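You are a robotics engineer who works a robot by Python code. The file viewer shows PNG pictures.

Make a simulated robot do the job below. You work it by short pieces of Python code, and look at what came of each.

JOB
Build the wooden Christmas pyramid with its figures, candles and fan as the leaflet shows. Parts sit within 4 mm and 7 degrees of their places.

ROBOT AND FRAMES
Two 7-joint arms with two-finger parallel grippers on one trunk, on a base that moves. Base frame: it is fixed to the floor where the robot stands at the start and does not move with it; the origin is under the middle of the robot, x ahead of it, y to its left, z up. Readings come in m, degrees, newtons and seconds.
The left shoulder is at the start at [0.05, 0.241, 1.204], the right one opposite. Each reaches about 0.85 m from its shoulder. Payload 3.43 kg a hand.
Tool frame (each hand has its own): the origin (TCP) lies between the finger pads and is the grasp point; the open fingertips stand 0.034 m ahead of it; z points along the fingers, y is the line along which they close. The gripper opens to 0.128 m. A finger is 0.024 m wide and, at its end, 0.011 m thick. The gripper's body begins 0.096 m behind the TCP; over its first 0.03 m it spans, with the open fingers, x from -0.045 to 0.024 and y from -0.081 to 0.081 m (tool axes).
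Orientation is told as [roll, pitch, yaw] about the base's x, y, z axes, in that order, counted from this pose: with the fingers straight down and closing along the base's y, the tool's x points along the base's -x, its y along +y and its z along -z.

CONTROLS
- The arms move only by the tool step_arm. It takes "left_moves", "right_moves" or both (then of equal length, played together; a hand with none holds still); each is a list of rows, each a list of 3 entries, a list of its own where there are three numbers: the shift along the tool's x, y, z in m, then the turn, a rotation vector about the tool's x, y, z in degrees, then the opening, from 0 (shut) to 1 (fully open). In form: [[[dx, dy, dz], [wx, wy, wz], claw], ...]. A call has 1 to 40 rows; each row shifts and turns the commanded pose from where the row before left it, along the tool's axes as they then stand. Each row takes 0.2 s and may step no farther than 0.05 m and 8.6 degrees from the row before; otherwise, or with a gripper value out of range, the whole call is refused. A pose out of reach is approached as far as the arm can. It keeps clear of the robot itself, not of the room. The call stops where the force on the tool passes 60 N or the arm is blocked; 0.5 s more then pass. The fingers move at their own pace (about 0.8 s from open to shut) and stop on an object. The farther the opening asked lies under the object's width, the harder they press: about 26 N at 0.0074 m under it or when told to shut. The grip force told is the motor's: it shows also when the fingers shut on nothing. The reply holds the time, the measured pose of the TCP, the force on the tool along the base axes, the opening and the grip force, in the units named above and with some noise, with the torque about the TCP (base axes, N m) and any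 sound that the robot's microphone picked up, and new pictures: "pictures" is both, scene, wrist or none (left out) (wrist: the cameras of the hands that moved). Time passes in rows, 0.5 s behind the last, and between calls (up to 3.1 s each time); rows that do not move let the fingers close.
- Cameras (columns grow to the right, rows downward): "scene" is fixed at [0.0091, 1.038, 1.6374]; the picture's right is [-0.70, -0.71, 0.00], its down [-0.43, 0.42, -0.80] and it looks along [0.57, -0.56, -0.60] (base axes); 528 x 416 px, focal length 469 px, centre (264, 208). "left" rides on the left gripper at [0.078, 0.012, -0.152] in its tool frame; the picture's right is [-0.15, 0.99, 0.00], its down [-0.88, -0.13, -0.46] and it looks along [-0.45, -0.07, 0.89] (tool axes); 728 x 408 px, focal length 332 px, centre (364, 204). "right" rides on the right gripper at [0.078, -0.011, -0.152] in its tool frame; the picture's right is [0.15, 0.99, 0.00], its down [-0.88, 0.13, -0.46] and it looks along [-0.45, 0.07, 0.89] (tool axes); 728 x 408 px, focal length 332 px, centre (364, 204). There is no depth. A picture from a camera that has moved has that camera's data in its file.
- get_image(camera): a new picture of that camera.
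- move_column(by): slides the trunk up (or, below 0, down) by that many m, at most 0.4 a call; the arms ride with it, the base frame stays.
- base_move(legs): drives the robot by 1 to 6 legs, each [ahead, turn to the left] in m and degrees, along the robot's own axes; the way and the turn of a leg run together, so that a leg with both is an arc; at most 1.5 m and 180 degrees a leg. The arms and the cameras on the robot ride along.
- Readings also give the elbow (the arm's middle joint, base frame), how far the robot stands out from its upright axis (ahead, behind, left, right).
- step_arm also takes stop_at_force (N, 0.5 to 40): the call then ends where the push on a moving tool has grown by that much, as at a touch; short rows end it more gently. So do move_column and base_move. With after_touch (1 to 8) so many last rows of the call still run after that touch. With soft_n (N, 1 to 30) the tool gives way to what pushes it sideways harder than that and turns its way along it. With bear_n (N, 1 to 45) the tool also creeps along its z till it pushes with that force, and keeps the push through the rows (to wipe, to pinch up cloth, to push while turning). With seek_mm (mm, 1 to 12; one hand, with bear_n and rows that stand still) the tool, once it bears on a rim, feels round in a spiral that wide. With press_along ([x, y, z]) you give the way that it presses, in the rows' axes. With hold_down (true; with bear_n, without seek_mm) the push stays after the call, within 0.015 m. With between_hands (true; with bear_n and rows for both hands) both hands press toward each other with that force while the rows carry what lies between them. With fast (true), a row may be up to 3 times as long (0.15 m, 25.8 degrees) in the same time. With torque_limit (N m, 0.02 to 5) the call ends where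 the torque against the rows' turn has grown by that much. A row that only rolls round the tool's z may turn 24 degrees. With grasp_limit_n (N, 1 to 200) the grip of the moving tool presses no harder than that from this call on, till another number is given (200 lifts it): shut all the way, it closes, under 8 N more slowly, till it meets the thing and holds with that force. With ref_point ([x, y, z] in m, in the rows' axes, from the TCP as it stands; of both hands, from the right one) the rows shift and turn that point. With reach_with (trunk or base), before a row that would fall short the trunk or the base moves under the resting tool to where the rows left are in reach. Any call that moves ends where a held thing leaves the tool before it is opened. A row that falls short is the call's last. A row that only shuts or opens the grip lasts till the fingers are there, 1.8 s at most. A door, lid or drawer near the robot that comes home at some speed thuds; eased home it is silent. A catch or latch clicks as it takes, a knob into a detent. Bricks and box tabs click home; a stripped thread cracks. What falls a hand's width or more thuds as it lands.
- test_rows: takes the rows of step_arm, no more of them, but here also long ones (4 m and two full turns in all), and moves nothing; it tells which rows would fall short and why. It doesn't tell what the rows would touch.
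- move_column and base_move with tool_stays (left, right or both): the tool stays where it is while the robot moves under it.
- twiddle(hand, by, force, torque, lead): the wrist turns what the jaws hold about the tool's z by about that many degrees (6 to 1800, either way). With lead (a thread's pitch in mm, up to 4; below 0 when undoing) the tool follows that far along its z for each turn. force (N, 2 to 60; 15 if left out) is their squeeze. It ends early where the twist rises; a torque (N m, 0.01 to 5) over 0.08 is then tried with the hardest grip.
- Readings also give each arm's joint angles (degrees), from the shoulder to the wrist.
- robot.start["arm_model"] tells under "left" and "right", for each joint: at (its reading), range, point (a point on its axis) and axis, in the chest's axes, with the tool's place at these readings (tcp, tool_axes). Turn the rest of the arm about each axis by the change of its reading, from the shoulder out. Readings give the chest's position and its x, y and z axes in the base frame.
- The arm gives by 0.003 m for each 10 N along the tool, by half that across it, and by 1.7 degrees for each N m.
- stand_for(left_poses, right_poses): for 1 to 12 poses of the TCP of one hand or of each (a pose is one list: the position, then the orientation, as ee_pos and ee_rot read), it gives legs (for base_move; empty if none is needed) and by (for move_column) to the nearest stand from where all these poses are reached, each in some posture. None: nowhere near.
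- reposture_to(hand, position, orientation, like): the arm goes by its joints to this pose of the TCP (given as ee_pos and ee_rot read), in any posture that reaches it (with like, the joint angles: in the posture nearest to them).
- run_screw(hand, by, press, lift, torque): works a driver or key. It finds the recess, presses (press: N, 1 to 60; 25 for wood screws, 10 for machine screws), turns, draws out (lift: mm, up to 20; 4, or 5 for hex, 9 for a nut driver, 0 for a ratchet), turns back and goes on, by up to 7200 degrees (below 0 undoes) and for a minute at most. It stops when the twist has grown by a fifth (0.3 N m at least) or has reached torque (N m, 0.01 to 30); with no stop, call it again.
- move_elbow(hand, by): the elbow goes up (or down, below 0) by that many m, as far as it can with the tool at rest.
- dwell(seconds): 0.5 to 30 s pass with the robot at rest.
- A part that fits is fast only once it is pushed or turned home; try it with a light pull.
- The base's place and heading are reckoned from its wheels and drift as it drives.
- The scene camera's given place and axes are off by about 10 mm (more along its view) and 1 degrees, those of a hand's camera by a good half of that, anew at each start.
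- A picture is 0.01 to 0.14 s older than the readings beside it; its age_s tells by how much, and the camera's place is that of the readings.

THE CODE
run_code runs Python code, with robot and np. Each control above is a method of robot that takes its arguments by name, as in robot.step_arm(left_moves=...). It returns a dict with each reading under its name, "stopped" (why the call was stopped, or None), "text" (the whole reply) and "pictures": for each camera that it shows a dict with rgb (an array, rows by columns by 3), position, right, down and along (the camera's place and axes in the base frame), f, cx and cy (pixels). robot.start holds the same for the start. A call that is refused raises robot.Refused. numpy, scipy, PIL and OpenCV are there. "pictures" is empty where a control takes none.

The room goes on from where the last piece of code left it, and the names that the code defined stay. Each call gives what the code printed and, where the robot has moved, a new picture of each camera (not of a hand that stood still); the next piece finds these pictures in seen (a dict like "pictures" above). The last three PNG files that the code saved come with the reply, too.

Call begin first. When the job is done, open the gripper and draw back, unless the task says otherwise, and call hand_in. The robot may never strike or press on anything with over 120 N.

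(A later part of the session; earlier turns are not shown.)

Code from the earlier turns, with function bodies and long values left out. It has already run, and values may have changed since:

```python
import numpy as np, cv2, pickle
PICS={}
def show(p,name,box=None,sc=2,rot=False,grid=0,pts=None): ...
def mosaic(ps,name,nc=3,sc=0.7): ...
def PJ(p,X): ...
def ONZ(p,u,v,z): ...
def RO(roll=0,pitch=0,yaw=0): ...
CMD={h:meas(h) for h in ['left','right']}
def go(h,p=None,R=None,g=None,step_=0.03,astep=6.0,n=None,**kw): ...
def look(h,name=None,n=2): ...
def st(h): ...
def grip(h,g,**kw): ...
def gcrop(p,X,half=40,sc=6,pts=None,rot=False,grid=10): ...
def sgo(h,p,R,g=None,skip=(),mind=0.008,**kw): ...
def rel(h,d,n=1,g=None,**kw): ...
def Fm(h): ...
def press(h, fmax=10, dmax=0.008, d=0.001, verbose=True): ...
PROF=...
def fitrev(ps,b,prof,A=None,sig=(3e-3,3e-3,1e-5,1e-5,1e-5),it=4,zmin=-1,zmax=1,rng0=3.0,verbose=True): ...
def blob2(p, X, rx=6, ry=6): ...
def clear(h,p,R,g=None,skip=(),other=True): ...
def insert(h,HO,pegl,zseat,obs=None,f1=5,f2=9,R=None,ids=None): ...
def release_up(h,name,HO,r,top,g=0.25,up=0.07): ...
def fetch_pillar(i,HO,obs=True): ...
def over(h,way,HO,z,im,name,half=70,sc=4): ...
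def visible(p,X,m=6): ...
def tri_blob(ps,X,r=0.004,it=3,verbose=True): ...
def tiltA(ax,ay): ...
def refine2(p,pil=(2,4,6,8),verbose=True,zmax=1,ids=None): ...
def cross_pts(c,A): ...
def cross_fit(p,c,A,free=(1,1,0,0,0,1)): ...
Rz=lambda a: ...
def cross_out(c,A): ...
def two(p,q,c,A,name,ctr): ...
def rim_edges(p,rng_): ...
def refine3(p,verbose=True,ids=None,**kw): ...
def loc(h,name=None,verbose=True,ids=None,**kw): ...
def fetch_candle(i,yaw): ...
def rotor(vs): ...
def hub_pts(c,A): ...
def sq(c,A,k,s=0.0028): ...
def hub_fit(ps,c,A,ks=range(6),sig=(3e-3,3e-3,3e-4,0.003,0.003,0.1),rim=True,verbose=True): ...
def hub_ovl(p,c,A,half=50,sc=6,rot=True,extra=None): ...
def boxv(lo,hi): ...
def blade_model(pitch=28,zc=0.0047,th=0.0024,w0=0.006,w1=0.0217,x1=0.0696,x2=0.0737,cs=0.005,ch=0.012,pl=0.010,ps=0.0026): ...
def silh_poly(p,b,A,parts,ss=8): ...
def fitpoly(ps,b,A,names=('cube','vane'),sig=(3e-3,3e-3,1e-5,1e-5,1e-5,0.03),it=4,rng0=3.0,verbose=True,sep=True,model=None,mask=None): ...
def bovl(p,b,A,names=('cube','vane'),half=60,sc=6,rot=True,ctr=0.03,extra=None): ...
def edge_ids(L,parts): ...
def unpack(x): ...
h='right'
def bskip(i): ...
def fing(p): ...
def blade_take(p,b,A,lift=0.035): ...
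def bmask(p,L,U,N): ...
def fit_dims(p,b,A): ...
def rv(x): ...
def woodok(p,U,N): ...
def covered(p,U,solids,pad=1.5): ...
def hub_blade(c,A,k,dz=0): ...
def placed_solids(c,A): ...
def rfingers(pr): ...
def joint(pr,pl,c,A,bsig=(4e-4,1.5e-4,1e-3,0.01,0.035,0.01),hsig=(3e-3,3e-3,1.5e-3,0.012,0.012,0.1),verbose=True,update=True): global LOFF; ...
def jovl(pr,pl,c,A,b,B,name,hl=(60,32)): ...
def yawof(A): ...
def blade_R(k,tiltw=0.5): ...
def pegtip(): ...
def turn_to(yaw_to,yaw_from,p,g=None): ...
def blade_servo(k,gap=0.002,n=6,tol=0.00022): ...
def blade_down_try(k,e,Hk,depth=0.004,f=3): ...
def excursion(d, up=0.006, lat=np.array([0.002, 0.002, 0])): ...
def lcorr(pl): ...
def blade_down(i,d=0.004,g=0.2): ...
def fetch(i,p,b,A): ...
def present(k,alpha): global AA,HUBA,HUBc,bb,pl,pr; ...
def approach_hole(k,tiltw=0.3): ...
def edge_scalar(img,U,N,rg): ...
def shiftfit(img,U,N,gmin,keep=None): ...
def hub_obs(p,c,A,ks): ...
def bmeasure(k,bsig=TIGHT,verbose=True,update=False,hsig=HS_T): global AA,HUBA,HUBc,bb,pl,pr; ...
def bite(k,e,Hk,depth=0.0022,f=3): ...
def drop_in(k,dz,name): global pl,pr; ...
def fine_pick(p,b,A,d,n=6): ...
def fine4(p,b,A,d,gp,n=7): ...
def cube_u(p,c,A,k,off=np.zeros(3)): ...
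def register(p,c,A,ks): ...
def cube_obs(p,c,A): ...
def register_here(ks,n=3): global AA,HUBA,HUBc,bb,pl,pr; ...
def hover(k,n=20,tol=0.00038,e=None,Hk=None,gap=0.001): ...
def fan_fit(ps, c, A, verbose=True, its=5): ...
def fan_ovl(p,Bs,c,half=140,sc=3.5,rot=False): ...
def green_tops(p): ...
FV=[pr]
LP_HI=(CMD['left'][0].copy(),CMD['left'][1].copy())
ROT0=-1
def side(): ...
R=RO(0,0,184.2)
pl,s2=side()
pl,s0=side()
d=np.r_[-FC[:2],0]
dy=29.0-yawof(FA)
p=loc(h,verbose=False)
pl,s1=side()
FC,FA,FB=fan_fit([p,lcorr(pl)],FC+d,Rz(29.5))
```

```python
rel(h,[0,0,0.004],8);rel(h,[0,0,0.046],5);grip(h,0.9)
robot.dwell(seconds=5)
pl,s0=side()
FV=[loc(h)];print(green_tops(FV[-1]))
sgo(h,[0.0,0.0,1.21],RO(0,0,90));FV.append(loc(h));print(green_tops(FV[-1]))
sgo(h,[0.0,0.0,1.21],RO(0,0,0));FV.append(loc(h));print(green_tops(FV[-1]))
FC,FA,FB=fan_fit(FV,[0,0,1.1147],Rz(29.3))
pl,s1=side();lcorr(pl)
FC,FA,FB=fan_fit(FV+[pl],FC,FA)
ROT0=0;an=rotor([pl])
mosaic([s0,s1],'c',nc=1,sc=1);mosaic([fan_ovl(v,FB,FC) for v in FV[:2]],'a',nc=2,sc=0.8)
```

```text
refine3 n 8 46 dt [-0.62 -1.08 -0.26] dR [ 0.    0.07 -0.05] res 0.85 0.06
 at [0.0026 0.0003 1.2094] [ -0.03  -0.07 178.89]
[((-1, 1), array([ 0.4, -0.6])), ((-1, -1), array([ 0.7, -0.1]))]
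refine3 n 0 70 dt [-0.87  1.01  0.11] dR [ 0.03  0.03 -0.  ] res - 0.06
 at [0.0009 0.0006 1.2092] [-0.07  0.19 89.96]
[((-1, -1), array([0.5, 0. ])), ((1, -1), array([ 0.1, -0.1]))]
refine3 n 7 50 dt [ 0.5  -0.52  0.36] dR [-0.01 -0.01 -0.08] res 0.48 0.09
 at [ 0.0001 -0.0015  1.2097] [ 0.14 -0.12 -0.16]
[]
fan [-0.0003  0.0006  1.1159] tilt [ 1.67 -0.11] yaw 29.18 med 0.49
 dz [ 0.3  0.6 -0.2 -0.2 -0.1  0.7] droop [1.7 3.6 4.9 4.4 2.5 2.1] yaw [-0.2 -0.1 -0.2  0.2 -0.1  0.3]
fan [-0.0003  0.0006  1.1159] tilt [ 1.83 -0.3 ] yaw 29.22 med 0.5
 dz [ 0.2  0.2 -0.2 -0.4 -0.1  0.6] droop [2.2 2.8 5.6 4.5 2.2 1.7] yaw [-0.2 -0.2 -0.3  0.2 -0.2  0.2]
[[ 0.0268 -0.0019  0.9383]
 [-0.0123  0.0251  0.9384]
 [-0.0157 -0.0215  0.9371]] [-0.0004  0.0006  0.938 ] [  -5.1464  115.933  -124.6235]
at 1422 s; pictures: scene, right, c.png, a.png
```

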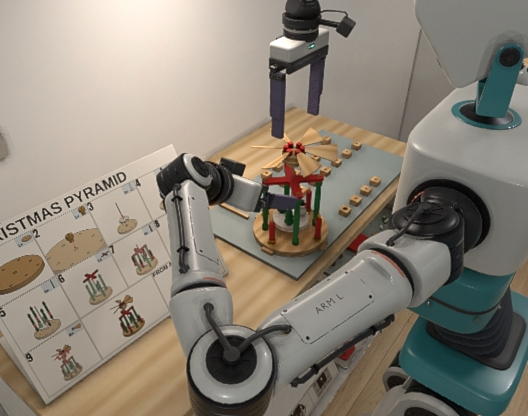

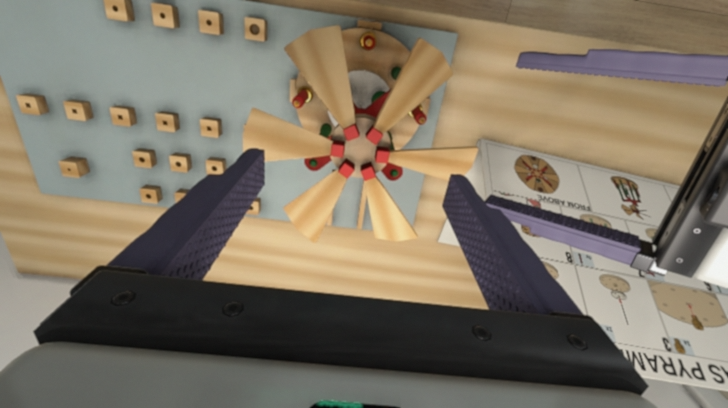

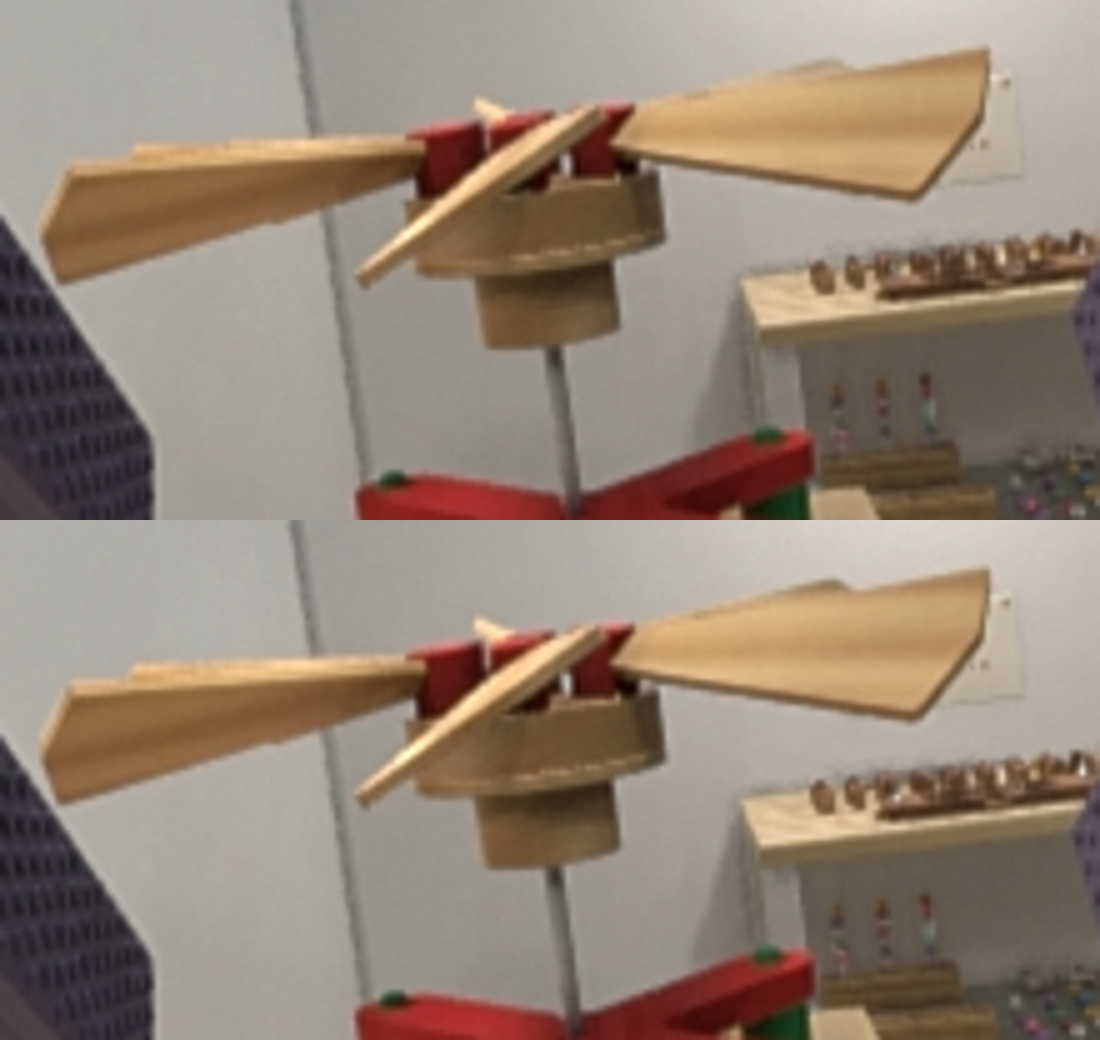

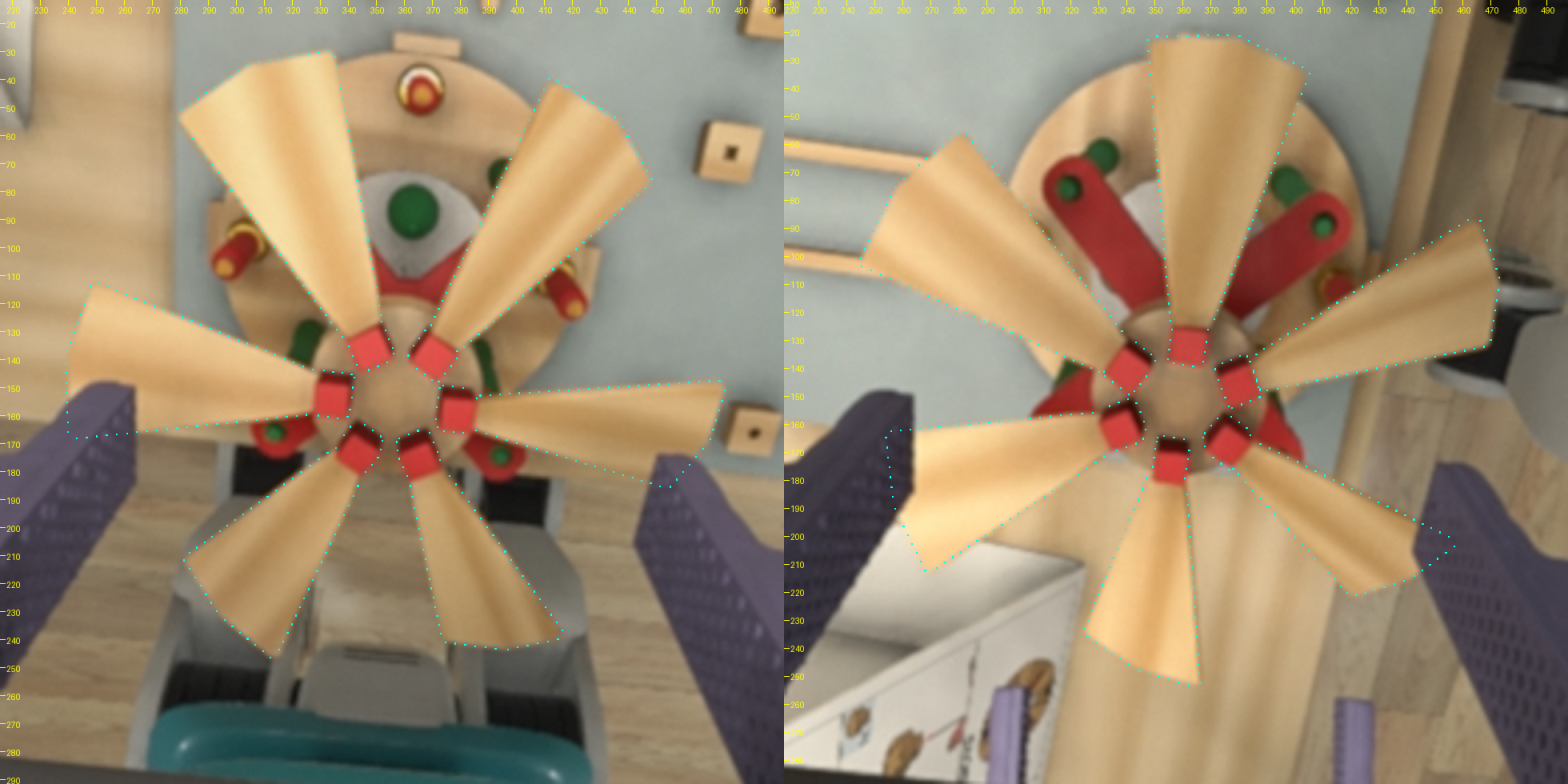

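```python
p=FV[0]
bt,At=fitrev([p,pl],[0.027,-0.002,0.9385],PROF['tree'],sig=(2e-3,2e-3,5e-4,0.003,0.003))
print(np.degrees(np.arctan2(bt[1],bt[0])))
f=p['rgb'].astype(float);u,v=PJ(p,[0.027,-0.002,0.955]);w=f[int(v)-14:int(v)+15,int(u)-14:int(u)+15];m=w[...,1]>w[...,0]*1.25;yy,xx=np.nonzero(m);print(ONZ(p,xx.mean()+int(u)-14,yy.mean()+int(v)-14,0.95),m.sum())
cl,Al=hub_fit([pl],[0,0,1.1147],Rz(29.2),ks=[],sig=(3e-3,1e-5,2e-3,0.03,0.03,1e-4))
mosaic([hub_ovl(pl,cl,Al,half=(50,35),sc=9)],'b',nc=1,sc=1)
```

```text
fit [ 0.0267 -0.0018  0.9383] tilt [0.38 0.  ] n [54, 107] med 0.09 grow [-0.15  0.18]
-3.7582834426424303
[ 0.0275 -0.0016  0.95  ] 256
hub [-0.0004 -0.      1.1142] tilt [ 0.58 -0.34] yaw 29.2 [] [103]
at 1422 s; pictures: b.png
```

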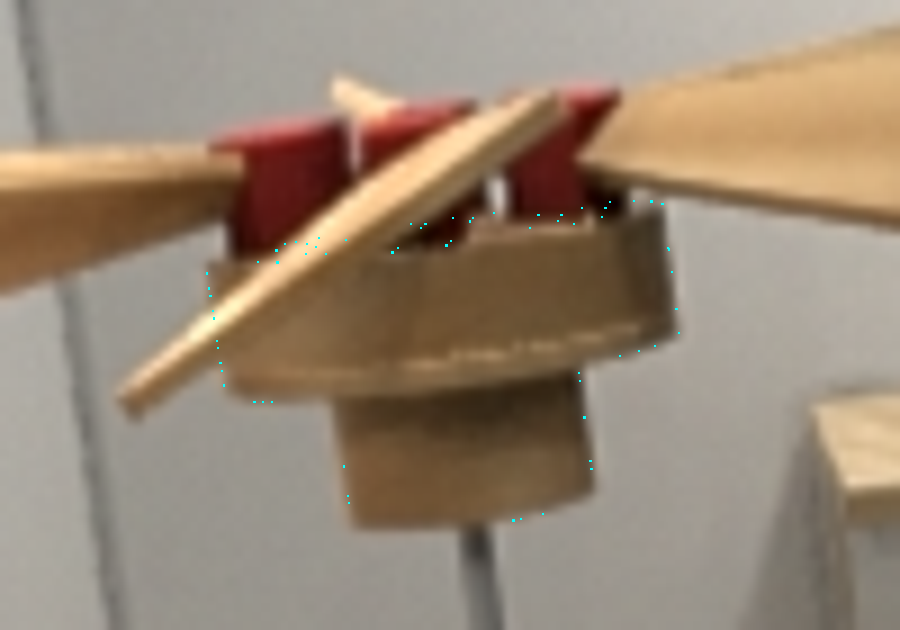

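```python
sgo(h,[0.0,-0.10,1.22],RO(0,0,60))
sgo(h,[-0.01,-0.19,1.16],RO(0,-25,88))
sgo(h,[-0.02,-0.20,1.085],RO(0,-52,85),mind=0.02)
pr=loc(h)
show(pr,'a',box=(200,0,530,300),sc=3.4,rot=True)
print(list(PICS.keys()))
```

```text
refine3 n 1 73 dt [-0.04  0.12  0.1 ] dR [0.06 0.03 0.03] res 0.26 0.07
 at [-0.0195 -0.1994  1.0867] [  0.15 -51.82  85.  ]
['leaf0', 'leaf1', 'leaf2', 'leaf3', 'leaf4', 'sv0', 'sv1', 'shaft_top0']
at 1429 s; pictures: scene, right, a.png
```

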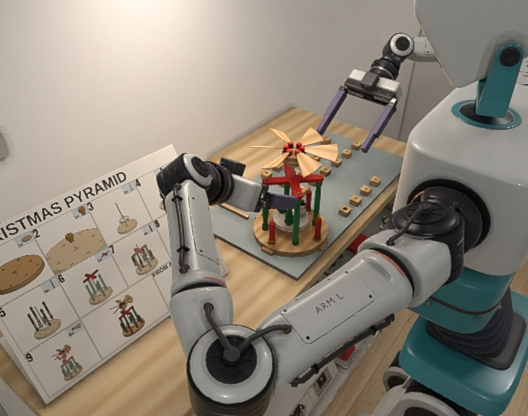

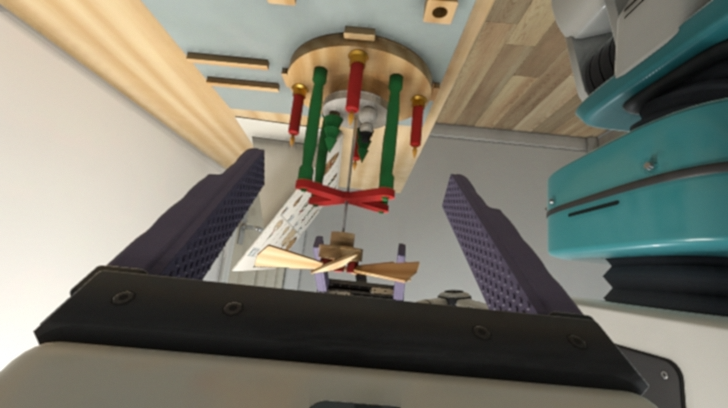

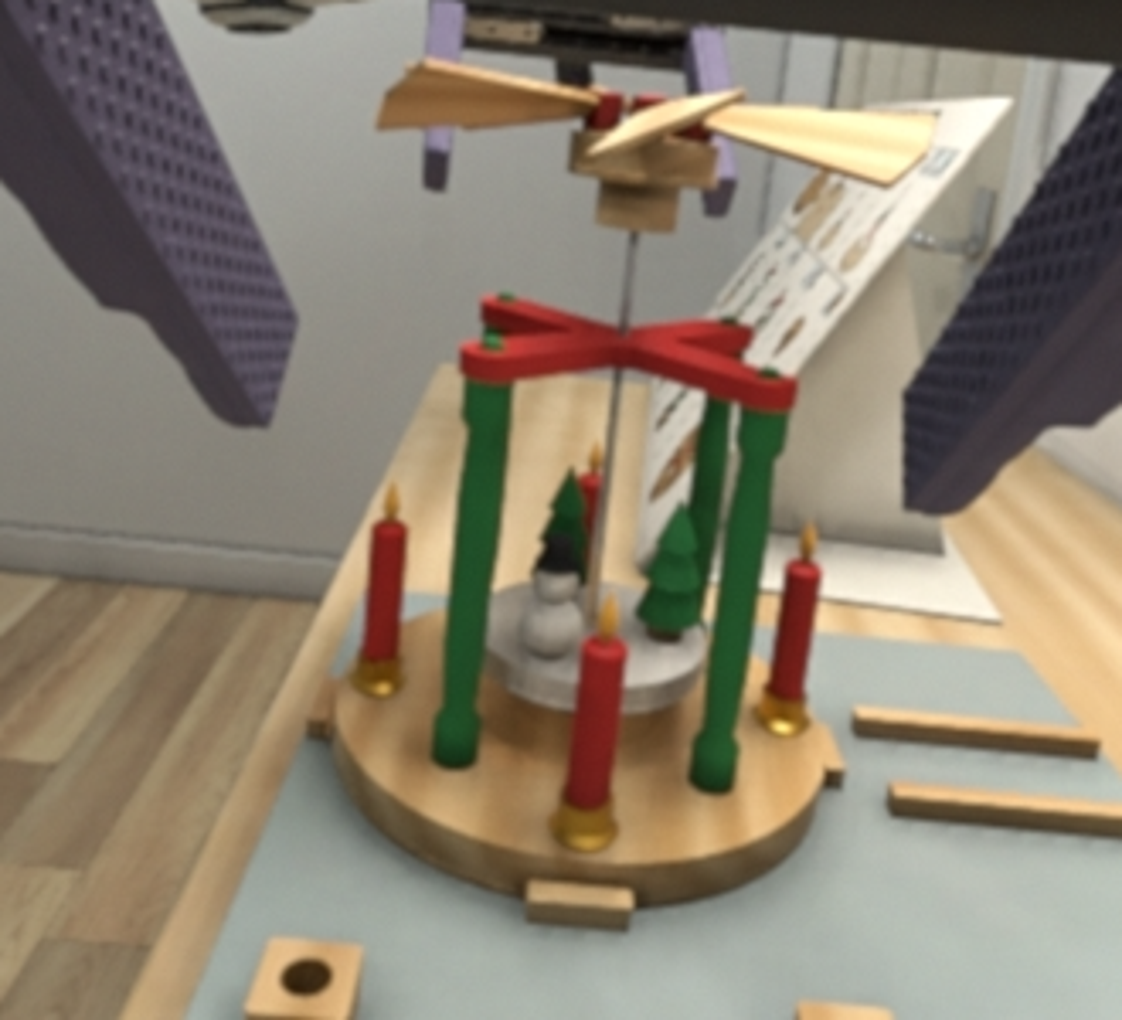

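```python
mosaic([np.rot90(PICS[n]['rgb'],2).copy() for n in ['leaf0','leaf1','leaf2','leaf3','leaf4']],'b',nc=2,sc=1.1)
```

```text
at 1429 s; pictures: b.png
```

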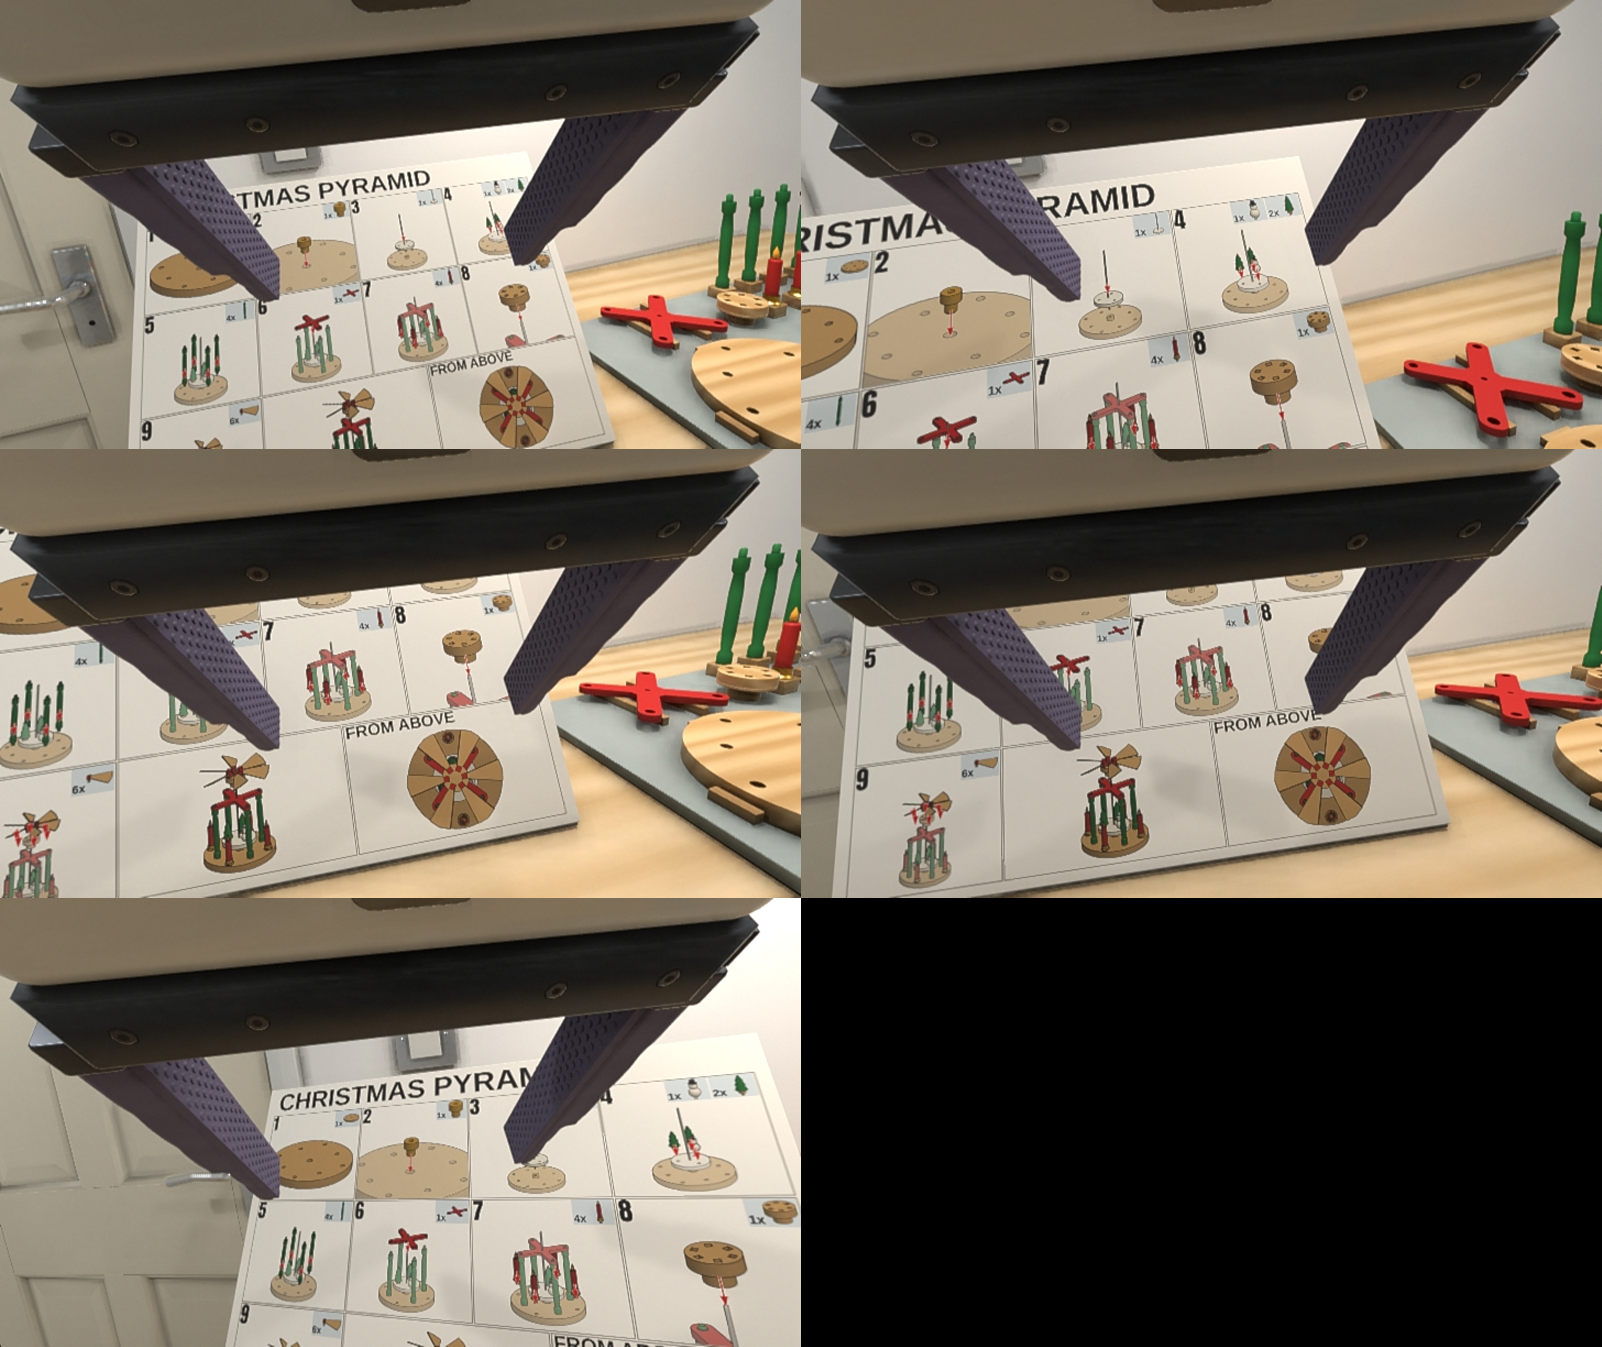

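```python
sgo('right',[-0.04,-0.28,1.14],RO(0,-45,80),g=1.0,mind=0.02)
sgo('left',[-0.05,0.24,1.17],CMD['left'][1],g=1.0,mind=0.02)
robot.dwell(seconds=6)
pl=loc('left');pr=loc('right');st('left');st('right')
print(sorted(clear('left',*CMD['left']).items(),key=lambda kv:kv[1])[:2],sorted(clear('right',*CMD['right']).items(),key=lambda kv:kv[1])[:2])
mosaic([gcrop(pl,[0,0,1.01],(110,125),3.6,rot=True),gcrop(pr,[0,0,1.01],(110,125),3.6,rot=True)],'c',nc=2,sc=1)
```

```text
refine3 n 0 25 dt [-1.81 -0.58  0.91] dR [-0.1   0.03 -0.03] res - 0.1
 at [-0.049   0.2388  1.1723] [  0.26 -54.88 -85.25]
refine3 n 2 75 dt [ 0.37 -0.25  0.38] dR [ 0.16  0.   -0.02] res 0.62 0.08
 at [-0.0419 -0.2807  1.1398] [ -0.12 -45.44  80.14]
left T [-0.0487  0.2388  1.172 ] rpy [  0.4 -54.8 -85.3] F [-0.1 -0.6  0.4] M [ 0.01  0.02 -0.01] open 0.1277 gf 0.1
right T [-0.0421 -0.2806  1.1397] rpy [ -0.1 -45.3  80.1] F [-0.4 -0.   1. ] M [ 0.01 -0.01  0.03] open 0.1281 gf 0.0
[('fan', np.float64(0.11911242652496434)), ('leaflet', np.float64(0.14043292004364652))] [('fan', np.float64(0.1624417072576498)), ('blk2', np.float64(0.20011630032040748))]
at 1438 s; pictures: scene, right, left, c.png
```

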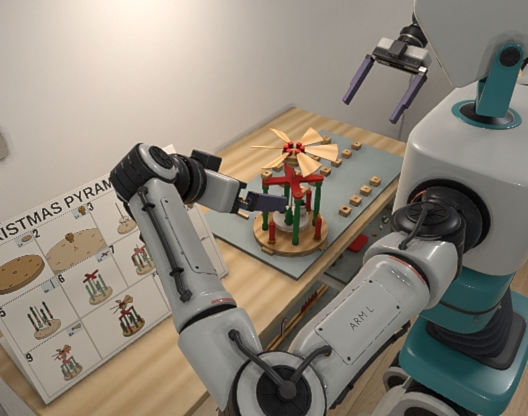

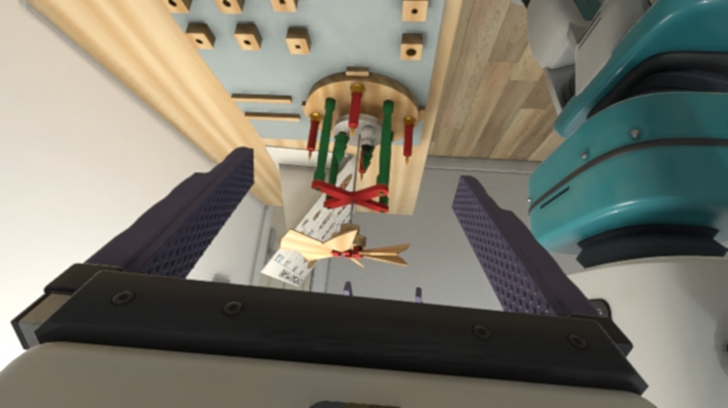

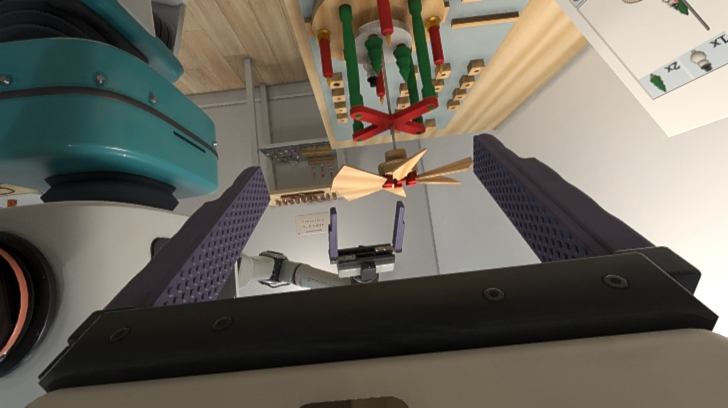

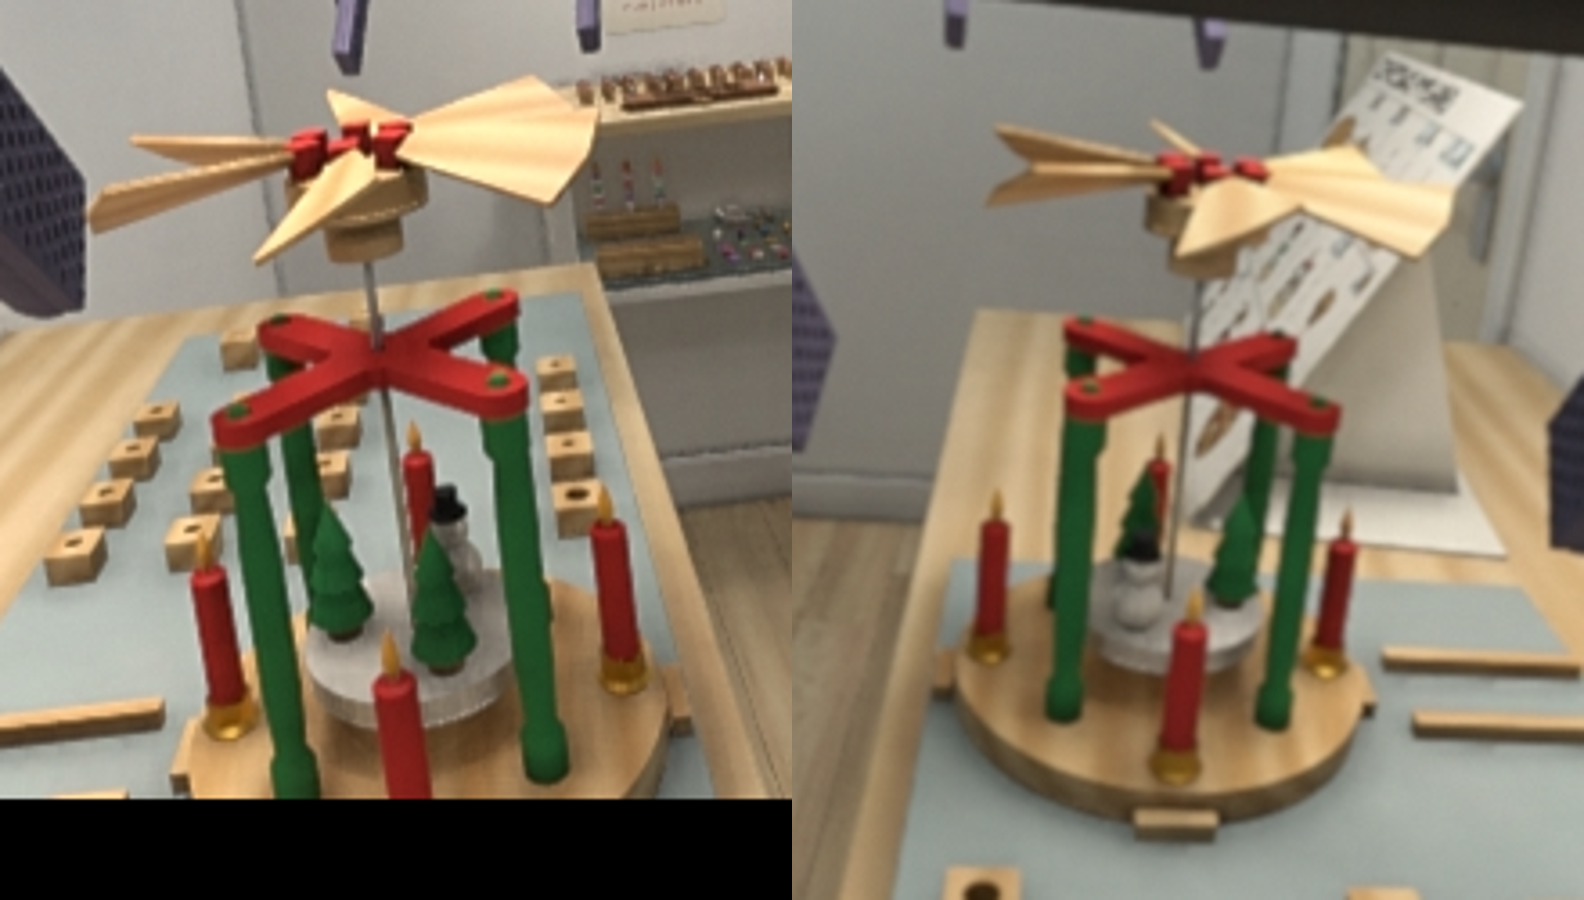

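Request:
hand_in()

```text
Handed in.
```

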